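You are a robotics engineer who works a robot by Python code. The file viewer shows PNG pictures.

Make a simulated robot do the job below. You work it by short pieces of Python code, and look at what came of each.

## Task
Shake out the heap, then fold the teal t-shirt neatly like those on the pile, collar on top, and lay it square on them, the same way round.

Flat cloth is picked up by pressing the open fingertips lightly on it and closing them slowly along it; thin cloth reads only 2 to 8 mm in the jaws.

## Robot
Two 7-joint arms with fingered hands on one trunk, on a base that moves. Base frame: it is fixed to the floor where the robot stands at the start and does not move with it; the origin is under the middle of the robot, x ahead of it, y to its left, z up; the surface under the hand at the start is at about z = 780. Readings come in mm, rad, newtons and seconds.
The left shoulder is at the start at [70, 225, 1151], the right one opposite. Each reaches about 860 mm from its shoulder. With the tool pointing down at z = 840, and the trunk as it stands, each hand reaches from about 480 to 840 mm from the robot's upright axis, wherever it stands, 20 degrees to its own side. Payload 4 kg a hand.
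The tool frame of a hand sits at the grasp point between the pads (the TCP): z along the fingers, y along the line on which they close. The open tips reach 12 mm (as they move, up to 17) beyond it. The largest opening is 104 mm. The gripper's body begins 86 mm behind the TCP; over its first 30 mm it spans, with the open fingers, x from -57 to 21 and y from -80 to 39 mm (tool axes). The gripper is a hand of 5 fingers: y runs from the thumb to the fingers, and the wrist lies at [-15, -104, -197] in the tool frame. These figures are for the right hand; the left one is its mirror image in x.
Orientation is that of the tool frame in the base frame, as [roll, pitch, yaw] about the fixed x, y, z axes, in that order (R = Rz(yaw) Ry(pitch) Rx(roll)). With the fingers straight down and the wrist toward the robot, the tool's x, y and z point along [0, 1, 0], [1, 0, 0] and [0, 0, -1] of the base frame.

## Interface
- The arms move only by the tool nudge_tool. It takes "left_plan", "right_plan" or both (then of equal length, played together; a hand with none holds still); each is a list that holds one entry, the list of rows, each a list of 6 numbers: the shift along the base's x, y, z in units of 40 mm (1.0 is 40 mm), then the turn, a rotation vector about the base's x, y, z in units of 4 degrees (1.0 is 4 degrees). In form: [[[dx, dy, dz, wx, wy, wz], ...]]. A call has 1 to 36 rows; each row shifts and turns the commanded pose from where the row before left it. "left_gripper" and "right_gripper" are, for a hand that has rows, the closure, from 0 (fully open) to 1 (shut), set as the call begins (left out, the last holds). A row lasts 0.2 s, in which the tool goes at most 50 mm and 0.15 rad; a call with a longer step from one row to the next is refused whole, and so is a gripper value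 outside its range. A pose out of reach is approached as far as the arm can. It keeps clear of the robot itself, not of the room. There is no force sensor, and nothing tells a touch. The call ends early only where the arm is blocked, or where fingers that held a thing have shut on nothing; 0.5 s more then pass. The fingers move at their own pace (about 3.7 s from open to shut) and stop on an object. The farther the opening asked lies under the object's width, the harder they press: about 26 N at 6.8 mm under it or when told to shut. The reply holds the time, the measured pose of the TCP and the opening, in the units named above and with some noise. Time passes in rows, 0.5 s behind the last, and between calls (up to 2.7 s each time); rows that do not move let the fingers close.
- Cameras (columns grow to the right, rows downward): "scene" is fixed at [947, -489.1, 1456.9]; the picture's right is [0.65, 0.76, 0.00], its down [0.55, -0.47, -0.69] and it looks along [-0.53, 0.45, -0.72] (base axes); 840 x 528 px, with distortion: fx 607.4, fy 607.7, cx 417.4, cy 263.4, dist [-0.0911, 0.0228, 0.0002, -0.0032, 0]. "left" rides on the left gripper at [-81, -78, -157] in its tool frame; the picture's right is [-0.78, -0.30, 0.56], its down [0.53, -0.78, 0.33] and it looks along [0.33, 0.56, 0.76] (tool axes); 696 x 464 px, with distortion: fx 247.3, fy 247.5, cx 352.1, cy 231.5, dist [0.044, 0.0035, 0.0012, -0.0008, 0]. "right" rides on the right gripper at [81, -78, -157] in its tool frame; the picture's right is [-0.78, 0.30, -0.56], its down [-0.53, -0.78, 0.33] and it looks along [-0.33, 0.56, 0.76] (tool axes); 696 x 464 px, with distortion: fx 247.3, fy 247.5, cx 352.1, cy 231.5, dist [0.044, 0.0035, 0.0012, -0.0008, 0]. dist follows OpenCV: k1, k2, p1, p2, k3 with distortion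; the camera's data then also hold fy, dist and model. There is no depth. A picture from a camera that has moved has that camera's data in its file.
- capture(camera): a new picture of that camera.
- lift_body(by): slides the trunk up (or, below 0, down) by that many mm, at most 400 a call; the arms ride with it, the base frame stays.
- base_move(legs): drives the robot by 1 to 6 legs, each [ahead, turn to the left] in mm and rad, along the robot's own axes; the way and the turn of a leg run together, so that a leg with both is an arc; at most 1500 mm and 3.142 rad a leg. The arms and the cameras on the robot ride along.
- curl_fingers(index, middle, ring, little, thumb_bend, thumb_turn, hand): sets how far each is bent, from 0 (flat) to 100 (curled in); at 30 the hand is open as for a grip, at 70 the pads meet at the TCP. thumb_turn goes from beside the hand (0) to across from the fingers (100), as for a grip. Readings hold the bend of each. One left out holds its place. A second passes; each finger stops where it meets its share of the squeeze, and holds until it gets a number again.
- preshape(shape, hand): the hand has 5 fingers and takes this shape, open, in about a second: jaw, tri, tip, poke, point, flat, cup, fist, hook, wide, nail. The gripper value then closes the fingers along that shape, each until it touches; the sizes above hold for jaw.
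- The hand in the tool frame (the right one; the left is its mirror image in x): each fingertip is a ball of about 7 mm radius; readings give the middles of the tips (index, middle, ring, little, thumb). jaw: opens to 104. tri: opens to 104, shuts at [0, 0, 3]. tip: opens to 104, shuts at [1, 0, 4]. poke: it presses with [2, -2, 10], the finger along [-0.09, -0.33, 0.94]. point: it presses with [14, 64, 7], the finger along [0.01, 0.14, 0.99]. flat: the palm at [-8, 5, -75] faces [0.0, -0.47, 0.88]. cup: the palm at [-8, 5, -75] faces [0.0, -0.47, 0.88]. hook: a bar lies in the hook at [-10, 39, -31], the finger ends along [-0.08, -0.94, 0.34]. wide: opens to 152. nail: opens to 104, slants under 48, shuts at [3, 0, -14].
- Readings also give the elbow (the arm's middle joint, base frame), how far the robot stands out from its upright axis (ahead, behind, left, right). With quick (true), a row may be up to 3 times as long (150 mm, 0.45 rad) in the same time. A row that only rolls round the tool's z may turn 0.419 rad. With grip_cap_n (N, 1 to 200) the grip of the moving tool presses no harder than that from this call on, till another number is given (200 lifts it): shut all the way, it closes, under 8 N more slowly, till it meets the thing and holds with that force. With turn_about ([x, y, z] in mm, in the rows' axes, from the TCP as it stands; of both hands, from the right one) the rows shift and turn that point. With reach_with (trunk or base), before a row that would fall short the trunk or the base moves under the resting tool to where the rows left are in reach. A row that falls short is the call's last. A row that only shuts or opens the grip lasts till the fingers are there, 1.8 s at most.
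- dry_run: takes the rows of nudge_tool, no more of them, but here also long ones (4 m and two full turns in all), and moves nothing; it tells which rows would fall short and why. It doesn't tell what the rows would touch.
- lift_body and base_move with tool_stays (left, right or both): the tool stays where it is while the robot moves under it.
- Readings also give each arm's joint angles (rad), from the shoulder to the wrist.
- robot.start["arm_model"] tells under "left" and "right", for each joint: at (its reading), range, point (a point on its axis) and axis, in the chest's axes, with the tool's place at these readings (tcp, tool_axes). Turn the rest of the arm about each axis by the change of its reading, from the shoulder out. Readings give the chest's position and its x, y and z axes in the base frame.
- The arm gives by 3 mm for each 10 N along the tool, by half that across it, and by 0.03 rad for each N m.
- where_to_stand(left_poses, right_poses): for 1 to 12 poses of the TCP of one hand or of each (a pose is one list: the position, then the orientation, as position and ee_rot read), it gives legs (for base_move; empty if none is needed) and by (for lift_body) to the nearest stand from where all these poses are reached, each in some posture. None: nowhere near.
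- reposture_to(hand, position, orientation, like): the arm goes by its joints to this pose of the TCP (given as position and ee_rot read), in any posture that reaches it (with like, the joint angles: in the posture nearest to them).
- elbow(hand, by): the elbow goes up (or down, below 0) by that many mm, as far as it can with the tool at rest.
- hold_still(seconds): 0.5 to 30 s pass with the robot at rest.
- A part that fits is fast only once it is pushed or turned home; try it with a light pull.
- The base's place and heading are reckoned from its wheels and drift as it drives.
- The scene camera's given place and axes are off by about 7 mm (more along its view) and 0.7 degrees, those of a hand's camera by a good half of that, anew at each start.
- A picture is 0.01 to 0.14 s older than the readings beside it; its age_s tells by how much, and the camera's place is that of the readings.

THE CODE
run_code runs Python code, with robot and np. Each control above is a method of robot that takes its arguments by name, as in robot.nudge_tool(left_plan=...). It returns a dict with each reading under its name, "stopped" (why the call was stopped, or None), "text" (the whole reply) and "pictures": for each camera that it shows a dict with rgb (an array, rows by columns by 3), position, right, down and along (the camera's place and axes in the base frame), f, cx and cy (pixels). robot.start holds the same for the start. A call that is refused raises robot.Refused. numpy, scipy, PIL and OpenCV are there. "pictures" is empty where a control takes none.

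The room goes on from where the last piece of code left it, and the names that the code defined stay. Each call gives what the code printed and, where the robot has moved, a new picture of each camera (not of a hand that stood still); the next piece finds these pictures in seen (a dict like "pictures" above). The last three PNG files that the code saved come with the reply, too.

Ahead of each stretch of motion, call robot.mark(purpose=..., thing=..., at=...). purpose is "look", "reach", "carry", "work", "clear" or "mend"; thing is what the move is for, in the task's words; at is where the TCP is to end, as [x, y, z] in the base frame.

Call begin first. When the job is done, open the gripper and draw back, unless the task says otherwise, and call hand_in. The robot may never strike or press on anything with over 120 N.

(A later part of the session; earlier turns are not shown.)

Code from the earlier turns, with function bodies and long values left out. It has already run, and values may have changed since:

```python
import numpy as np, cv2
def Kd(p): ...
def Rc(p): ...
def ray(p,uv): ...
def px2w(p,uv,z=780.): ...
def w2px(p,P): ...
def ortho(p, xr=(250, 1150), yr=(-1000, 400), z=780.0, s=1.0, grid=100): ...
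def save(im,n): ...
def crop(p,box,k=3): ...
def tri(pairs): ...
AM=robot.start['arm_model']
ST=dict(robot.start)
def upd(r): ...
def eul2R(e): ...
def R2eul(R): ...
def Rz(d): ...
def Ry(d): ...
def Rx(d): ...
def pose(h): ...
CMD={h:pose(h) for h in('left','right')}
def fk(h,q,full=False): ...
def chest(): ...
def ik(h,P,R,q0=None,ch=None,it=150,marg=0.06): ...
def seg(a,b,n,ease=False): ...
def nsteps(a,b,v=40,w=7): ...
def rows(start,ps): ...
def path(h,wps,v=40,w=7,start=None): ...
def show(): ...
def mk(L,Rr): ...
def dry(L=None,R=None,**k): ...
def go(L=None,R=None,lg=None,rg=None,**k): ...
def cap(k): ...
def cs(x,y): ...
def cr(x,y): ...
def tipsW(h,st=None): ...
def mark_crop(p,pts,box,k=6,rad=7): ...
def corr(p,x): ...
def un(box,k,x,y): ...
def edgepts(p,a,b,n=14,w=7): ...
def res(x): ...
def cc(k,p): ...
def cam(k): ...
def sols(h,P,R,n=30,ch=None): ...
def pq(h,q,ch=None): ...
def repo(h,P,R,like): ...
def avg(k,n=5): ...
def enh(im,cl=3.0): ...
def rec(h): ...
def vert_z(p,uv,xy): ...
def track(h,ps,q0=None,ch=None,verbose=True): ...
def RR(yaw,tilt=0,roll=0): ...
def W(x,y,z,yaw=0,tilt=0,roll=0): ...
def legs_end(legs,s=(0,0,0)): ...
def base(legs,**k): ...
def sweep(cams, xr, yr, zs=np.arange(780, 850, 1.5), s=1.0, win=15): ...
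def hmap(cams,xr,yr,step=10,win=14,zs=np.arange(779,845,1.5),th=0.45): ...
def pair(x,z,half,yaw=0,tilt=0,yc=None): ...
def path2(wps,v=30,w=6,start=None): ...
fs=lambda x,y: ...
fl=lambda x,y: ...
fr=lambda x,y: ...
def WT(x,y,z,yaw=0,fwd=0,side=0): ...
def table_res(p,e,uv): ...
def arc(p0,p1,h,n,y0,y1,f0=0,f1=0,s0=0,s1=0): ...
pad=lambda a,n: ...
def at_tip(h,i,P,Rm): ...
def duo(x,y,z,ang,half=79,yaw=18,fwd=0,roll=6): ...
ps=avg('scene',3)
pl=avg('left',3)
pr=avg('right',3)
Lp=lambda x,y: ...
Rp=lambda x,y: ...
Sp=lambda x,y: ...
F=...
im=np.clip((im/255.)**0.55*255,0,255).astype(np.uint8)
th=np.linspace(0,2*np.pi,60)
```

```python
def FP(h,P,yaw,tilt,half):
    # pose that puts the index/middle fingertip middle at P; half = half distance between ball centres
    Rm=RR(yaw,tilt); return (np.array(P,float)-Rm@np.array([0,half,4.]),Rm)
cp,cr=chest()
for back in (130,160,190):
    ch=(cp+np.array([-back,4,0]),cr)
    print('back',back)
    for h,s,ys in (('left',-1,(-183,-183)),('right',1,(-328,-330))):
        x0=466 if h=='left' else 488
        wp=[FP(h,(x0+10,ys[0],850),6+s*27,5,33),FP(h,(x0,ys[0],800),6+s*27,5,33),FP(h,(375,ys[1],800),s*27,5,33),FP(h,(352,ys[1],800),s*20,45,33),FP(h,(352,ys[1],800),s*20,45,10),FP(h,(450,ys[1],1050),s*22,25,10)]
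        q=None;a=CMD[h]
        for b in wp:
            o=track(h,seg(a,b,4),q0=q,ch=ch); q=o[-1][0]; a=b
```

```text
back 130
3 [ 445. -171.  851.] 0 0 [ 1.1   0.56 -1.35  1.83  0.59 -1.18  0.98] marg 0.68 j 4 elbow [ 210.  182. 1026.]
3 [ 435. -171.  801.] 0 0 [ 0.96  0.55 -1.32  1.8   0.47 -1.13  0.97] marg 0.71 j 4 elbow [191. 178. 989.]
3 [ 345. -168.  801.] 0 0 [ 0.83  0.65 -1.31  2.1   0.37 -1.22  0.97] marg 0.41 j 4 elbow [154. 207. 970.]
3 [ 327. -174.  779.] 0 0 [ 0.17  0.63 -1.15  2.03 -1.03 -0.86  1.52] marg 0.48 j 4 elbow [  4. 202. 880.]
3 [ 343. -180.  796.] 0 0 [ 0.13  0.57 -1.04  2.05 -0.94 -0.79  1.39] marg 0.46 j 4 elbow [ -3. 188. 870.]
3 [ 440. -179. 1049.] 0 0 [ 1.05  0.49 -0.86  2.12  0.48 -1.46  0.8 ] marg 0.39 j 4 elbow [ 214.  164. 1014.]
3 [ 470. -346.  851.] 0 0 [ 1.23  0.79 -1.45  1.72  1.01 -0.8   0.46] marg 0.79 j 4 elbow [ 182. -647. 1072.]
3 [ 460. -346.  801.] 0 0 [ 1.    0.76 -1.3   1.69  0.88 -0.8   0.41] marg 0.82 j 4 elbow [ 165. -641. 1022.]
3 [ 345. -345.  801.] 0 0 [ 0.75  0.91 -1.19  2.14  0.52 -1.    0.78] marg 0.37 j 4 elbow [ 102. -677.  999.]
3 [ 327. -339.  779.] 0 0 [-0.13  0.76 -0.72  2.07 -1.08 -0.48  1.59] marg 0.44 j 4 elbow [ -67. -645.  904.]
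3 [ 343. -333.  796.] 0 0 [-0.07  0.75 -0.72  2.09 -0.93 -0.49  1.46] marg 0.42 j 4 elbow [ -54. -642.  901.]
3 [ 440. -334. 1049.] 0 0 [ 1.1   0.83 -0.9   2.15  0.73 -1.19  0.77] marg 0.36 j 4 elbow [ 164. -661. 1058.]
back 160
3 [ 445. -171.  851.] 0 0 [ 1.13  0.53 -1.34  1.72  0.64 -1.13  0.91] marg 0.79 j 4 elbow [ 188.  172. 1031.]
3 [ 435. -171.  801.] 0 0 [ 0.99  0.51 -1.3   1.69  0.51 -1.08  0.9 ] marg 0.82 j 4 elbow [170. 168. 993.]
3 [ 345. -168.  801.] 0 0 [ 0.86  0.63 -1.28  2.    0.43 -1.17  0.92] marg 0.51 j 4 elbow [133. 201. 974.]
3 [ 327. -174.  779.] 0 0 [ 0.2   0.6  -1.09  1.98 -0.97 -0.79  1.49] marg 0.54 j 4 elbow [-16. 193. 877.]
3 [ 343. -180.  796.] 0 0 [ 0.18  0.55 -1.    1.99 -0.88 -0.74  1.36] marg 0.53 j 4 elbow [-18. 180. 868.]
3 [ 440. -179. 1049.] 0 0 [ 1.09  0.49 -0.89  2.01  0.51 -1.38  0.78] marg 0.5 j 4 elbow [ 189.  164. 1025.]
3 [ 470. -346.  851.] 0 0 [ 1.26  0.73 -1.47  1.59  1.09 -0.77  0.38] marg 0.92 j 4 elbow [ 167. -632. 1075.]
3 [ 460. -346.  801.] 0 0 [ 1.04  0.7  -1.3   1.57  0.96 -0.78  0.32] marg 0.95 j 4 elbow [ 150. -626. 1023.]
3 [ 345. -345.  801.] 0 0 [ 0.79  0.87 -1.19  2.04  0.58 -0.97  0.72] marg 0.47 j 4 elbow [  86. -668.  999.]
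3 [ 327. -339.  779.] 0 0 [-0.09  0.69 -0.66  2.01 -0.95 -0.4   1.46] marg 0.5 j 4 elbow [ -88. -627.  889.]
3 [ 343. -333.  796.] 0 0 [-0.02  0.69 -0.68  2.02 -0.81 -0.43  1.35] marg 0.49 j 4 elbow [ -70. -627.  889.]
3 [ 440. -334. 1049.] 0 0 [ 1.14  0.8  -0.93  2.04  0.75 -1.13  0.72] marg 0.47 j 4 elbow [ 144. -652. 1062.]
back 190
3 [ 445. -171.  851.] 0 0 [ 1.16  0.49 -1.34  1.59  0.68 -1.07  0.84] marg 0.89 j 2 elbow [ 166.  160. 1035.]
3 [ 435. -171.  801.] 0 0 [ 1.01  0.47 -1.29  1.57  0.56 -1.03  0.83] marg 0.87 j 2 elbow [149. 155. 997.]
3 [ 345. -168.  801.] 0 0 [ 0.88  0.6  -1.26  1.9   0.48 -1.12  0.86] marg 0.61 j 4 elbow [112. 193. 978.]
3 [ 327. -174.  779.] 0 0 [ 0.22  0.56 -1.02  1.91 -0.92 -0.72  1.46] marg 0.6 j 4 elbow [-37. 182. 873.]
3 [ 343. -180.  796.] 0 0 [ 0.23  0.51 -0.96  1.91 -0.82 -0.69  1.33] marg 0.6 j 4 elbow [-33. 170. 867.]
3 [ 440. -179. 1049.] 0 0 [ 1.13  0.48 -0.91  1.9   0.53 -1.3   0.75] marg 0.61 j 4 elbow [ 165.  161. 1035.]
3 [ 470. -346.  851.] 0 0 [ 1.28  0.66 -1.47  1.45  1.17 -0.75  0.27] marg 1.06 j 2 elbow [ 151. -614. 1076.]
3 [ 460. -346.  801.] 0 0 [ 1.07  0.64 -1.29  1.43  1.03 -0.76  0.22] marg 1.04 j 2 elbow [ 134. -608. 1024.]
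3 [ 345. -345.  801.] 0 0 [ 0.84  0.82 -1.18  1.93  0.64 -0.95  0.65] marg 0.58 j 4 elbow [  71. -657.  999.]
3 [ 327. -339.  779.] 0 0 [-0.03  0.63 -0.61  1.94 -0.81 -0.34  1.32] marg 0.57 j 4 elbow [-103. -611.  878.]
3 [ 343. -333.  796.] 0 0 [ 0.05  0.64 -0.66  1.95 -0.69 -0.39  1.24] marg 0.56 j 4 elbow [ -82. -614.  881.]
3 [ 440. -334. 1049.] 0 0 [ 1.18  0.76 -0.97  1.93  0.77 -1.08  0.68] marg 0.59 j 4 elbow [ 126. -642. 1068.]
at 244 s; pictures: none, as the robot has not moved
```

```python
robot.mark(purpose='reach',thing='folded teal t-shirt: its two near corners',at=[460,-346,835])
r=base([[-110,0]],tool_stays='both'); print(r['stopped']); show()
aL=FP('left',(476,-184,846),-21,5,33); aR=FP('right',(494,-327,836),33,5,33)
L,R=path2([(aL,aR)],v=16,w=5)
print(len(L), robot.dry_run(**mk(L,R))['text'][:60])
r=go(L,R,lg=0.5,rg=0.5); show(); rec('left'); rec('right')
ps=avg('scene',3); pl=avg('left',3); pr=avg('right',3)
print(np.round(tipsW('left'))); print(np.round(tipsW('right')))
save(crop(ps,(200,200,500,470),4),'s.png')
```

```text
None
left [440.5, -126.2, 885.5] [2.919, -0.07, 0.808] w 39.4 q [1.26, 0.871, -1.51, 2.011, 0.789, -0.754, 0.621] cmd [ 440.5 -126.2  885.5]
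right [470.3, -395.6, 885.2] [2.936, 0.111, 2.509] w 39.8 q [1.676, 0.965, -2.005, 1.773, 1.709, -0.365, -0.332] cmd [ 470.3 -395.6  885.2]
chest [-99.7, -204.3, 1152.6] base [-101.8, -203.7, -0.022] t 246.6
5 every row is in reach
left fingertips at the last pose, as n
left [444.8, -172.1, 847.3] [3.056, 0.0, 1.206] w 50.9 q [1.161, 0.593, -1.452, 1.908, 0.583, -1.175, 1.084] cmd [ 445.  -172.1  847.1]
right [466.0, -345.1, 836.8] [3.053, 0.002, 2.145] w 51.6 q [1.532, 0.792, -1.923, 1.808, 0.904, -0.595, 0.803] cmd [ 466.1 -345.1  837.1]
chest [-100.1, -204.3, 1152.6] base [-101.7, -203.7, -0.022] t 248.5
left 50.9 [[-4.8, 33.4, 3.2], [10.5, 33.6, 4.3], [27.8, 32.9, 0.4], [43.1, 34.4, -11.6], [-0.7, -34.1, 3.2]] [50.0, 50.0, 50.0, 50.0, 50.0, 100.0]
right 51.6 [[6.3, 32.9, 3.9], [-10.4, 33.3, 3.3], [-28.0, 34.5, 0.8], [-41.9, 36.1, -11.9], [0.3, -34.2, 2.5]] [50.0, 50.0, 50.0, 50.0, 50.0, 100.0]
[[ 474. -189.  847.]
 [ 480. -174.  846.]
 [ 485. -158.  850.]
 [ 491. -144.  862.]
 [ 413. -161.  841.]]
[[ 490. -322.  836.]
 [ 500. -336.  836.]
 [ 510. -350.  839.]
 [ 518. -361.  852.]
 [ 437. -363.  831.]]
at 249 s; pictures: scene, right, left, s.png
```

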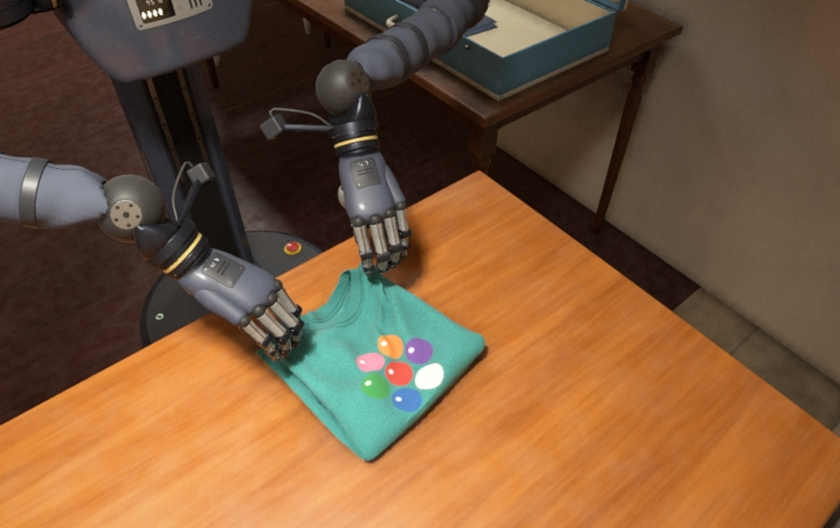

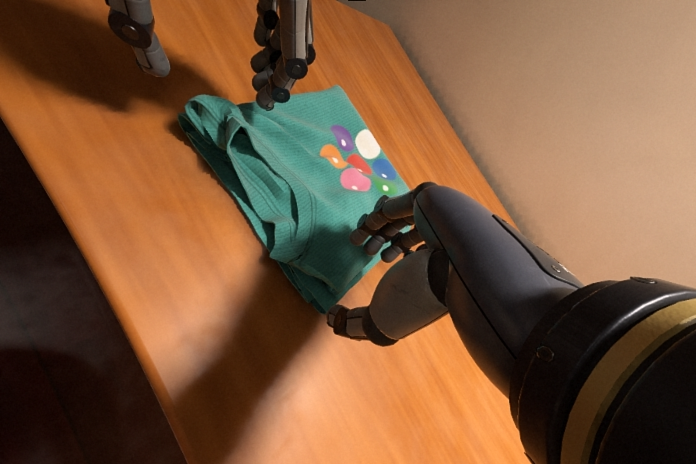

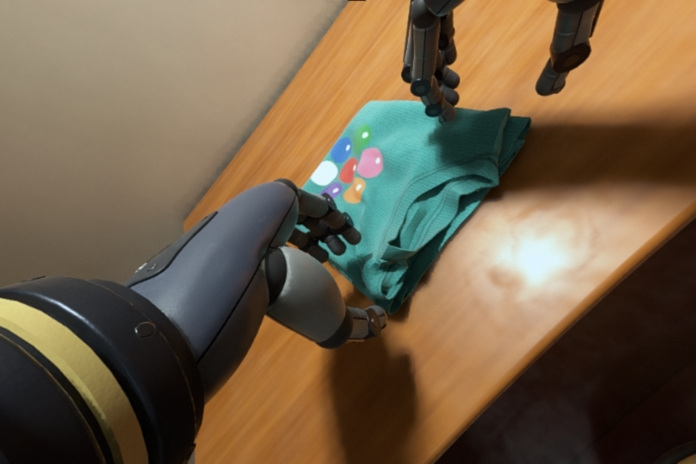

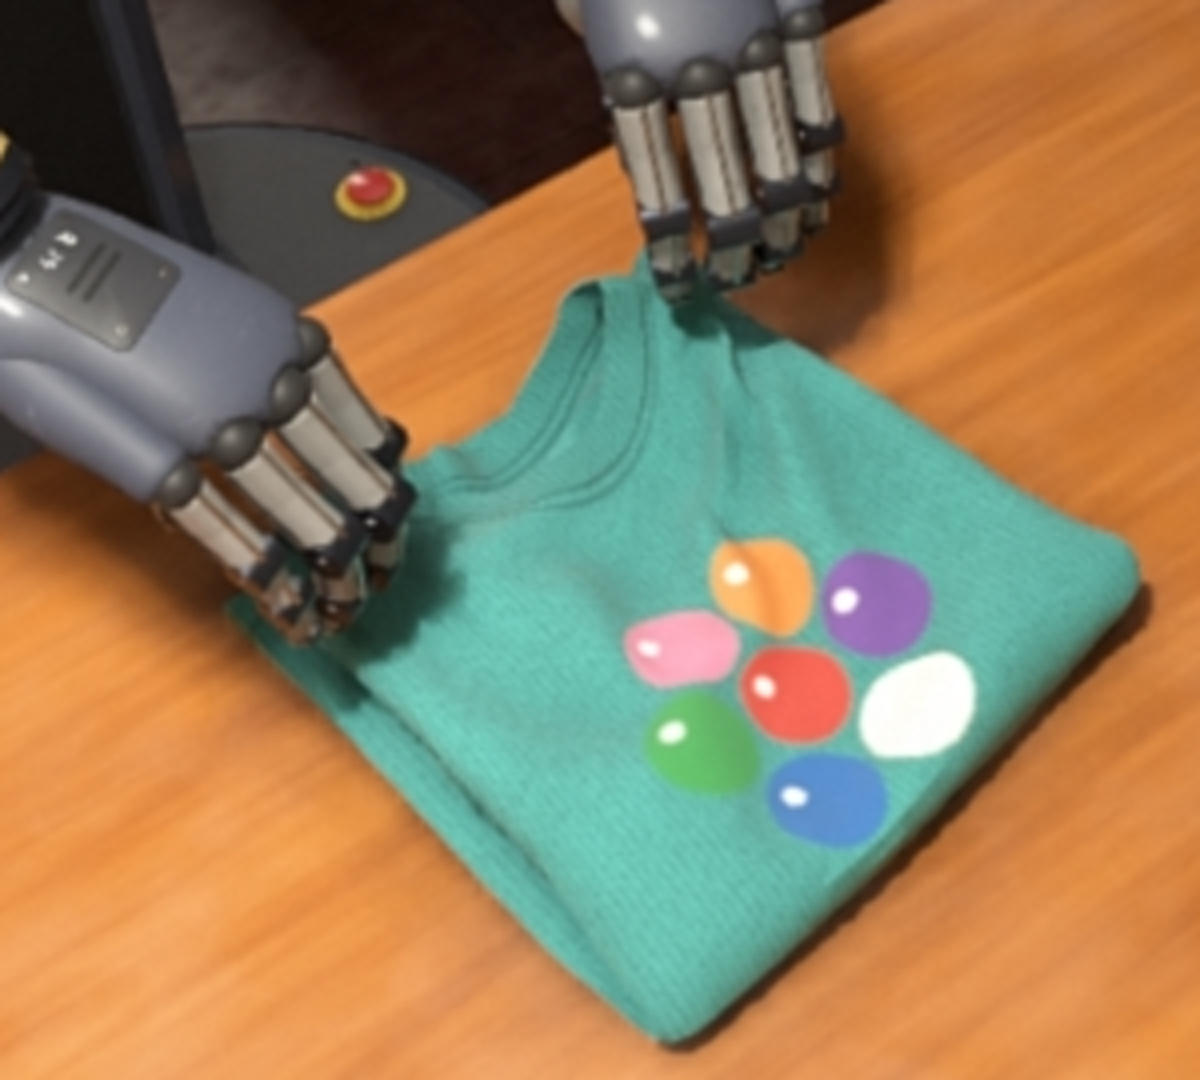

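```python
bL=FP('left',(467,-182,803),-21,1,33); bR=FP('right',(488,-328,802),33,1,33)
mL=FP('left',(471,-183,822),-21,3,33); mR=FP('right',(490,-327.5,818),33,3,33)
L=seg(CMD['left'],mL,2)+seg(mL,bL,4); R=seg(CMD['right'],mR,2)+seg(mR,bR,4)
r=go(L,R); show(); rec('left'); rec('right')
ps=avg('scene',3); pl=avg('left',3); pr=avg('right',3)
print(np.round(tipsW('left'),1)); print(np.round(tipsW('right'),1))
save(crop(ps,(200,200,500,470),4),'s.png'); save(crop(pl,(300,70,600,340),4),'l.png'); save(crop(pr,(100,70,400,340),4),'r.png')
```

```text
left [436.0, -170.5, 807.1] [3.123, 0.0, 1.206] w 51.1 q [1.115, 0.572, -1.499, 1.843, 0.578, -1.136, 1.08] cmd [ 436.1 -170.2  806.4]
right [459.2, -346.2, 805.0] [3.126, 0.003, 2.143] w 51.8 q [1.494, 0.744, -1.958, 1.751, 0.927, -0.599, 0.785] cmd [ 460.3 -346.   805.4]
chest [-100.1, -204.2, 1156.9] base [-101.7, -203.7, -0.022] t 250.2
left 51.1 [[-4.8, 33.4, 3.2], [10.5, 33.6, 4.3], [27.8, 32.9, 0.4], [43.1, 34.4, -11.6], [-0.7, -34.1, 3.2]] [50.0, 50.0, 50.0, 50.0, 50.0, 100.0]
right 51.8 [[6.3, 32.9, 3.9], [-10.4, 33.3, 3.3], [-28.0, 34.5, 0.8], [-41.9, 36.1, -11.9], [0.3, -34.2, 2.5]] [50.0, 50.0, 50.0, 50.0, 50.0, 100.0]
[[ 465.5 -186.9  804.5]
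 [ 471.2 -172.7  803.4]
 [ 476.7 -156.3  807.3]
 [ 483.3 -142.4  819.3]
 [ 404.  -159.   803.3]]
[[ 483.5 -323.1  801.6]
 [ 492.9 -336.9  802.3]
 [ 503.4 -351.1  804.8]
 [ 512.1 -361.9  817.6]
 [ 430.3 -364.5  802. ]]
at 250 s; pictures: scene, right, left, s.png, l.png, r.png
```

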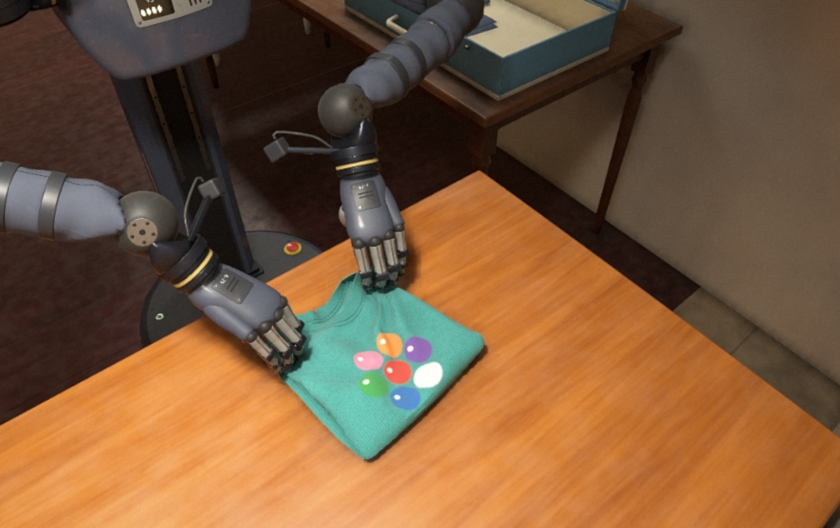

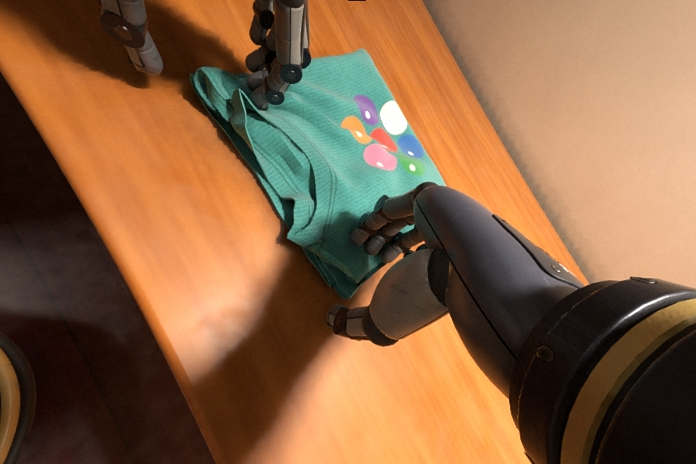

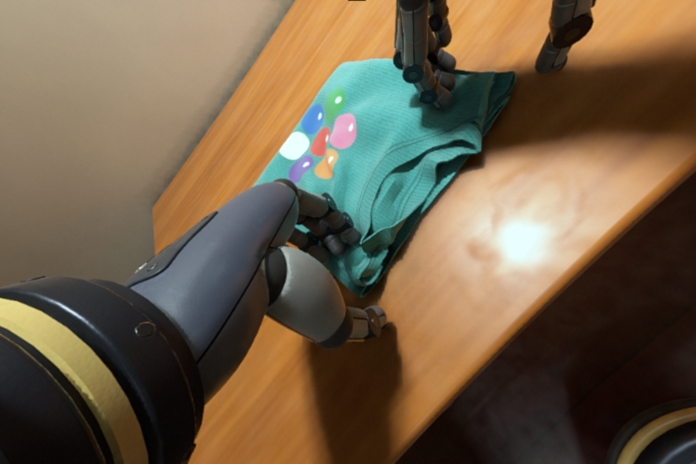

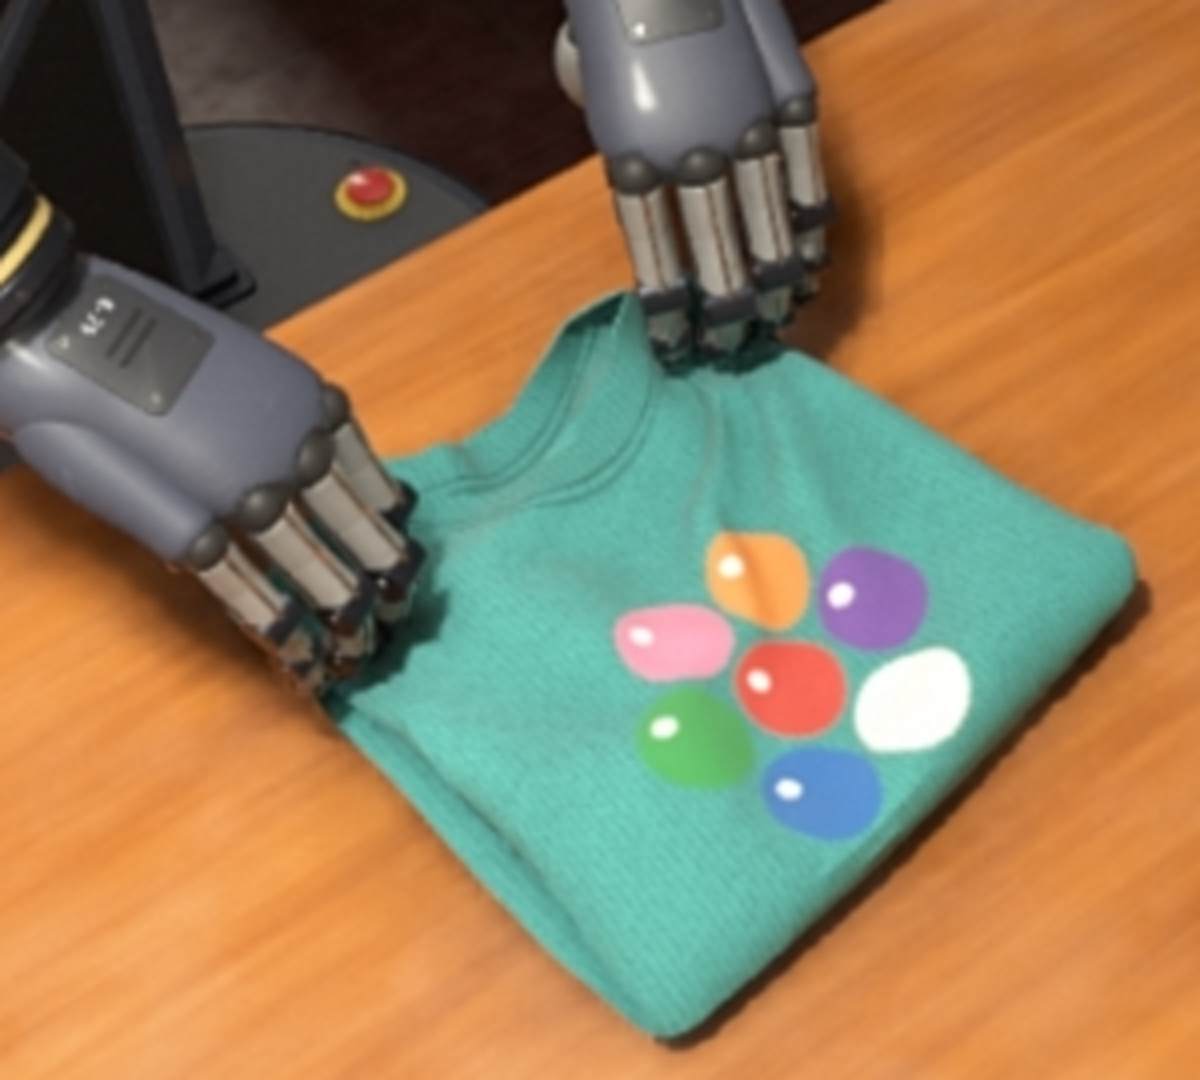

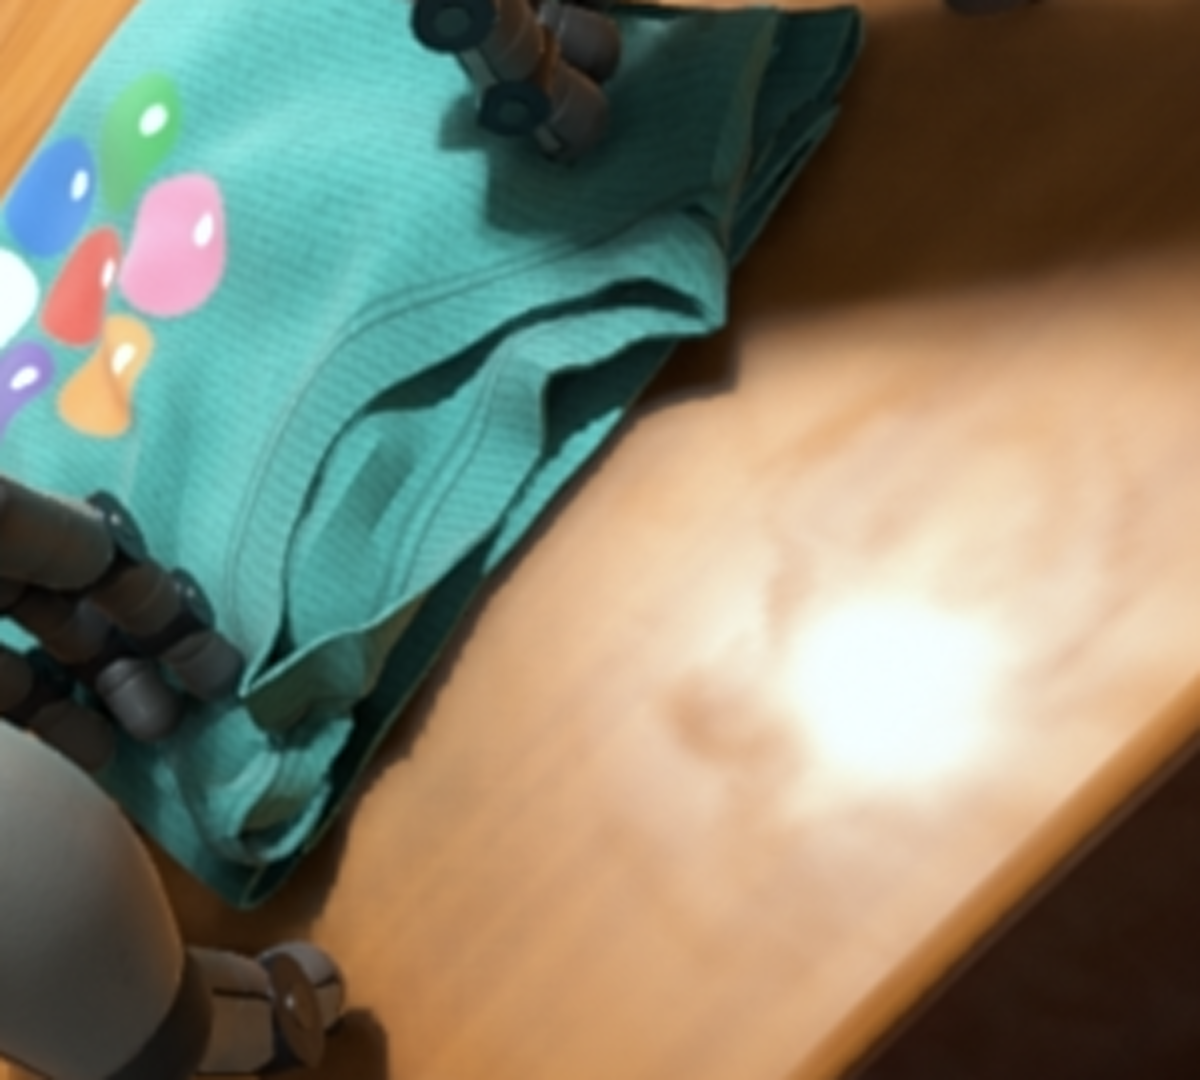

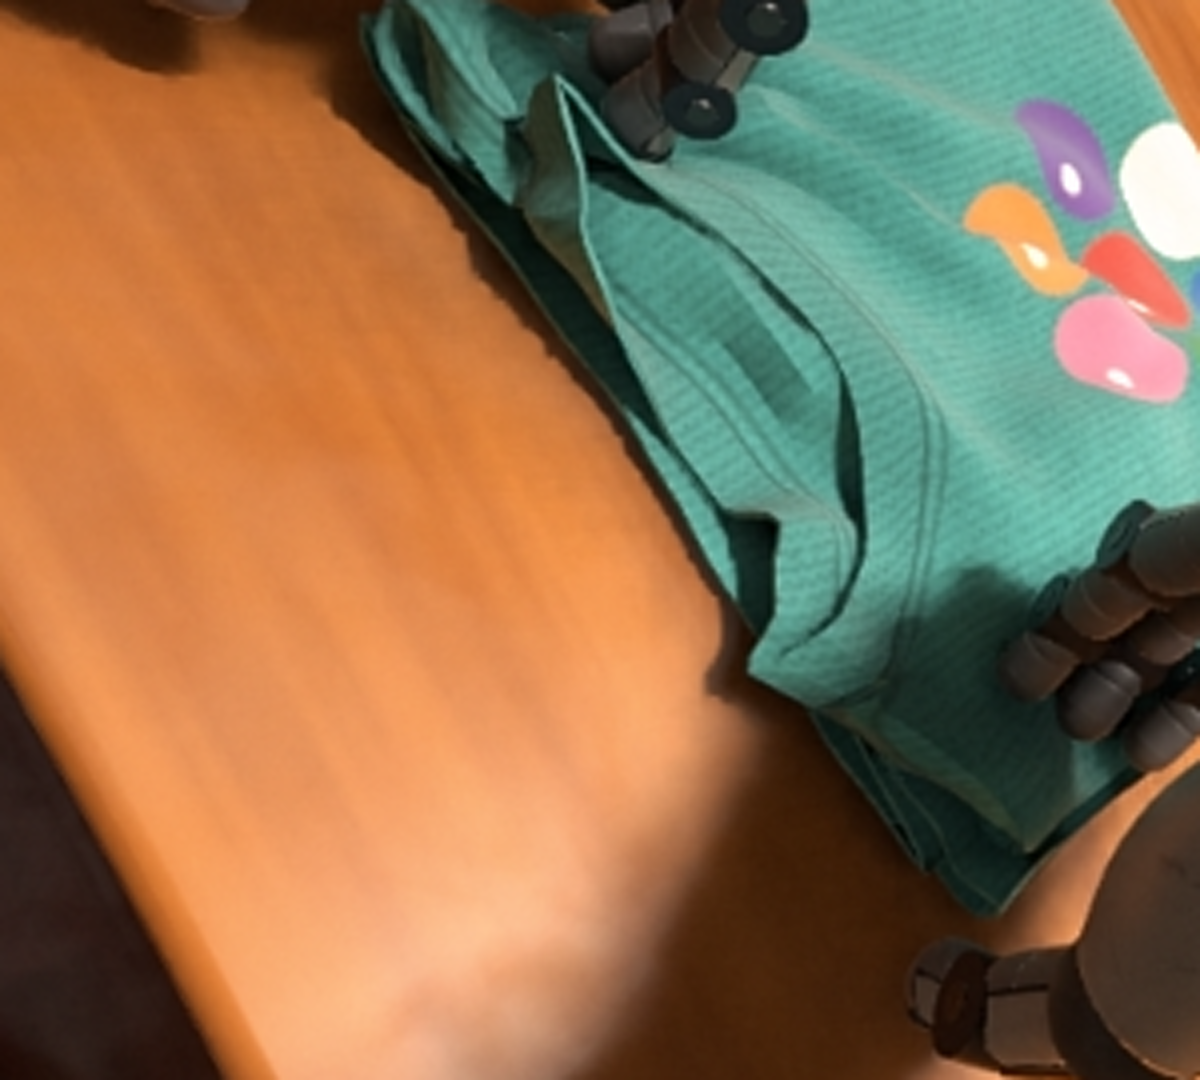

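```python
zL,zR=796.5,795.5
bL=FP('left',(466,-182,zL),-21,1,33); bR=FP('right',(488,-328,zR),33,1,33)
r=go(seg(CMD['left'],bL,2),seg(CMD['right'],bR,2)); show(); rec('left'); rec('right')
print(np.round(tipsW('left'),1)); print(np.round(tipsW('right'),1))
ps0=avg('scene',3); pl0=avg('left',3); pr0=avg('right',3)
save(crop(pl0,(300,50,600,320),4),'l.png'); save(crop(pr0,(100,50,400,320),4),'r.png')
```

```text
left [435.3, -170.7, 801.9] [3.119, 0.0, 1.206] w 51.8 q [1.103, 0.571, -1.501, 1.838, 0.56, -1.127, 1.084] cmd [ 435.1 -170.2  799.9]
right [459.7, -346.0, 800.1] [3.122, 0.003, 2.143] w 51.8 q [1.48, 0.74, -1.955, 1.74, 0.911, -0.592, 0.791] cmd [ 460.3 -346.   798.9]
chest [-100.7, -204.2, 1157.0] base [-101.7, -203.7, -0.022] t 250.8
left 51.8 [[-4.8, 33.4, 3.2], [10.5, 33.6, 4.3], [27.8, 32.9, 0.4], [43.1, 34.4, -11.6], [-0.7, -34.1, 3.2]] [50.0, 50.0, 50.0, 50.0, 50.0, 100.0]
right 51.8 [[6.3, 32.9, 3.9], [-10.4, 33.3, 3.3], [-28.0, 34.5, 0.8], [-41.9, 36.1, -11.9], [0.3, -34.2, 2.5]] [50.0, 50.0, 50.0, 50.0, 50.0, 100.0]
[[ 464.8 -187.1  799.5]
 [ 470.5 -172.9  798.4]
 [ 476.  -156.5  802.2]
 [ 482.6 -142.6  814.3]
 [ 403.3 -159.2  797.9]]
[[ 484.  -322.9  796.8]
 [ 493.4 -336.7  797.5]
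 [ 503.9 -350.9  800.1]
 [ 512.5 -361.8  812.8]
 [ 430.8 -364.2  796.9]]
at 251 s; pictures: scene, right, left, l.png, r.png
```

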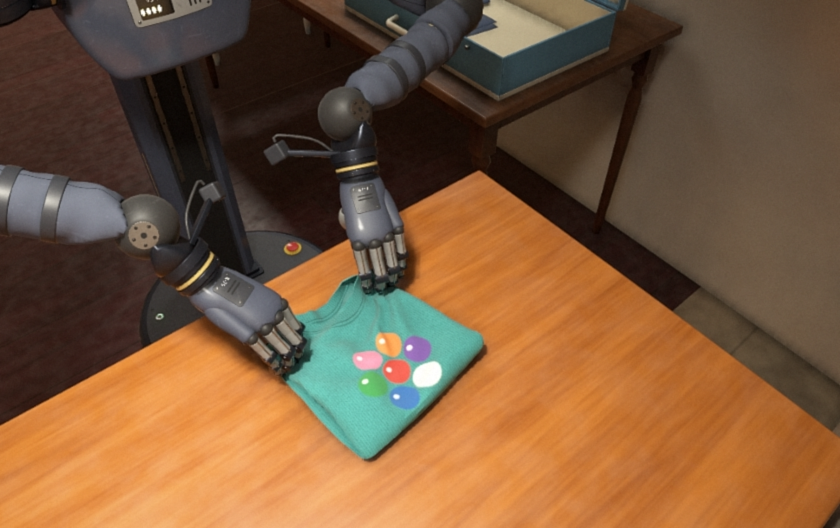

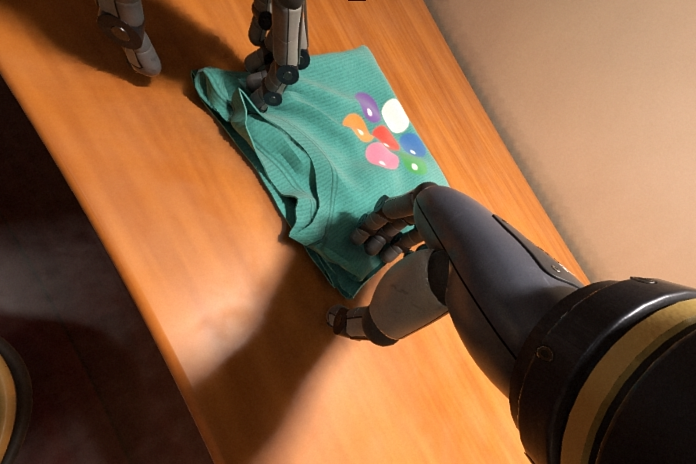

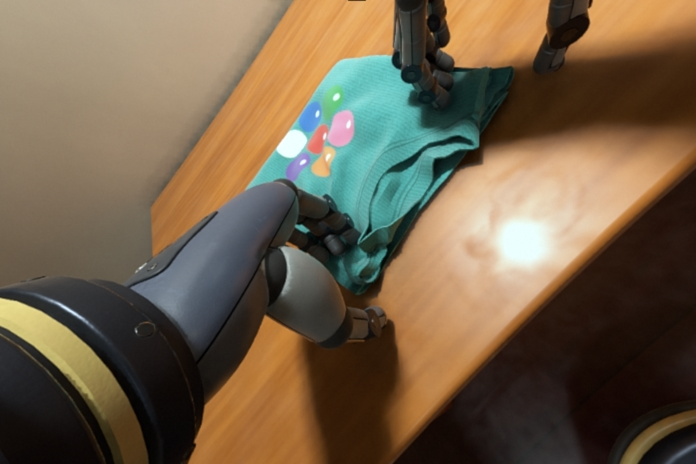

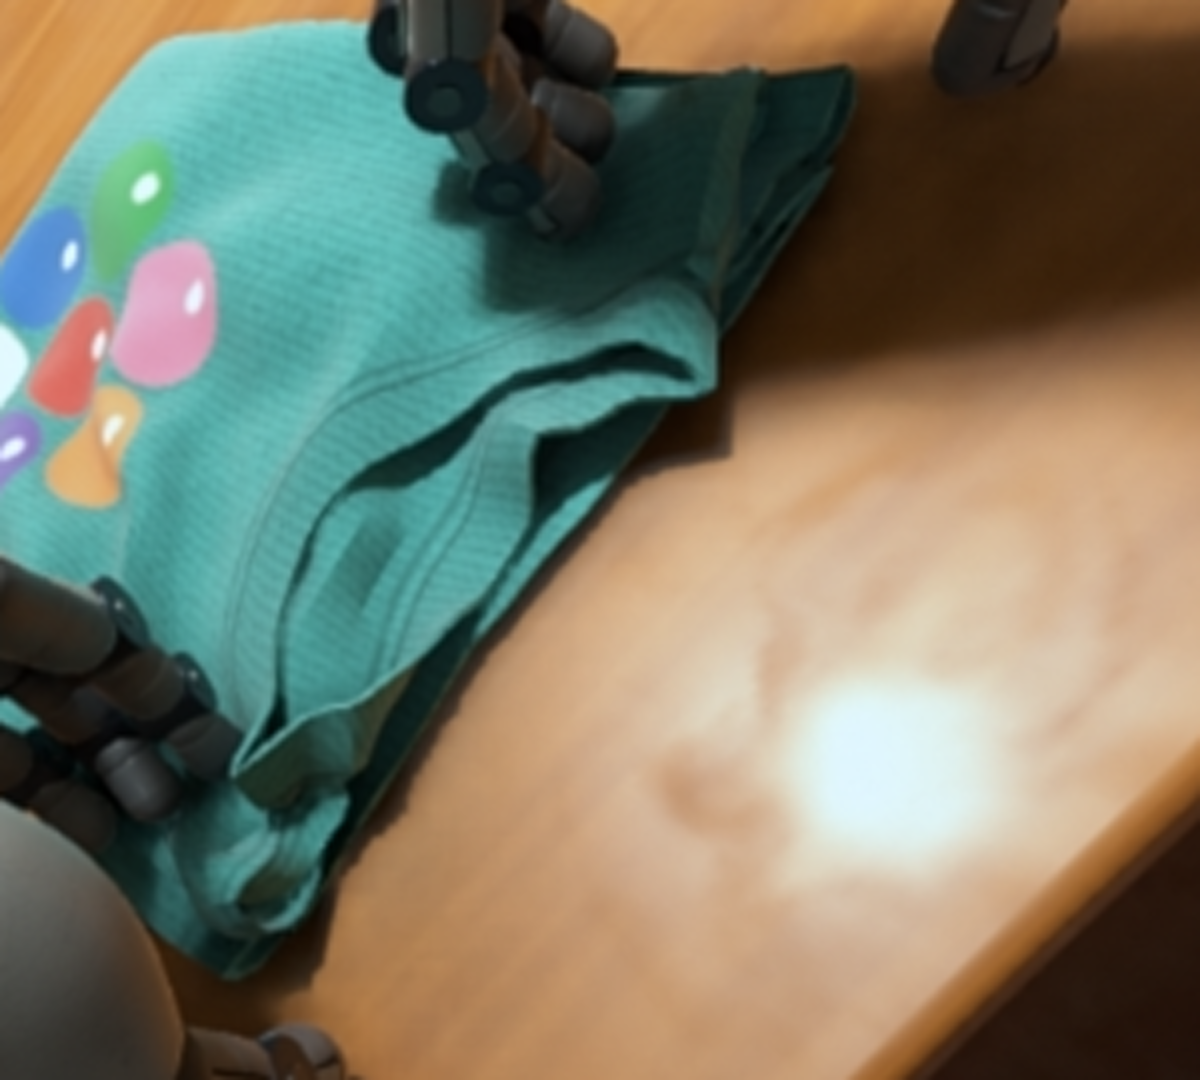

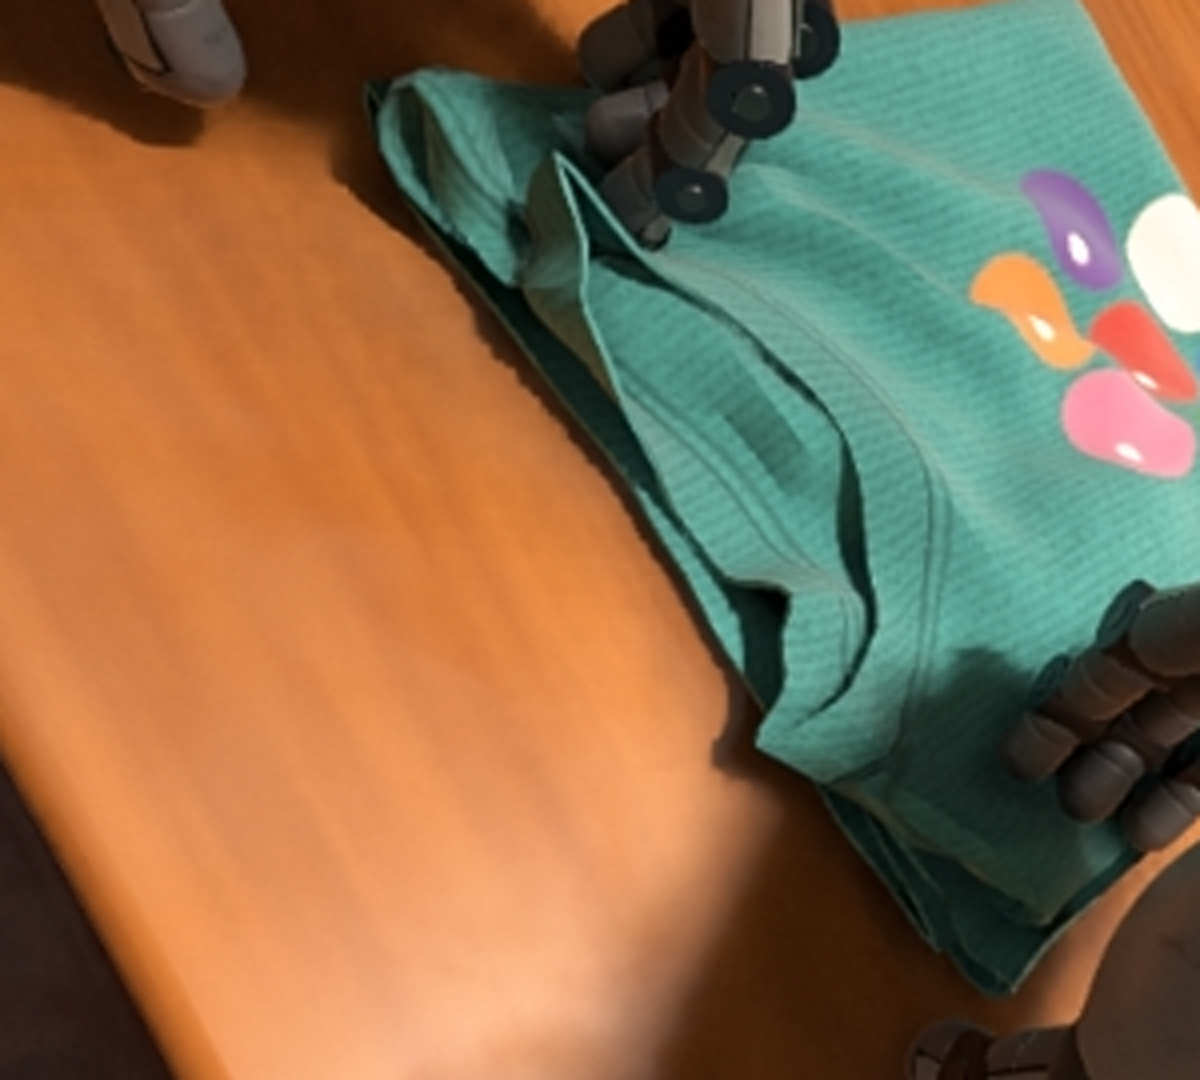

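```python
robot.mark(purpose='work',thing='folded teal t-shirt: slide it to the table edge to get the thumbs under',at=[345,-345,800])
cL=FP('left',(455,-182,zL),-21.4,1,33); cR=FP('right',(474,-328.5,zR),32.4,1,33)
r=go(seg(CMD['left'],cL,3),seg(CMD['right'],cR,3)); show()
ps=avg('scene',3); pl=avg('left',3); pr=avg('right',3)
save(crop(pl,(300,50,600,320),4),'l.png'); save(crop(pr,(100,50,400,320),4),'r.png')
save(np.hstack([ortho(p,(400,700),(-400,-100),z=795,s=2,grid=50) for p in (ps0,ps)]),'a.png')
```

```text
left [423.8, -170.6, 801.5] [3.121, -0.002, 1.196] w 52.3 q [1.093, 0.583, -1.504, 1.876, 0.548, -1.145, 1.094] cmd [ 424.2 -169.9  799.9]
right [445.8, -346.5, 799.7] [3.119, -0.002, 2.134] w 52.1 q [1.461, 0.771, -1.939, 1.796, 0.853, -0.618, 0.843] cmd [ 446.1 -346.2  798.9]
chest [-100.4, -204.3, 1156.9] base [-101.7, -203.7, -0.022] t 251.9
at 252 s; pictures: scene, right, left, l.png, r.png, a.png
```

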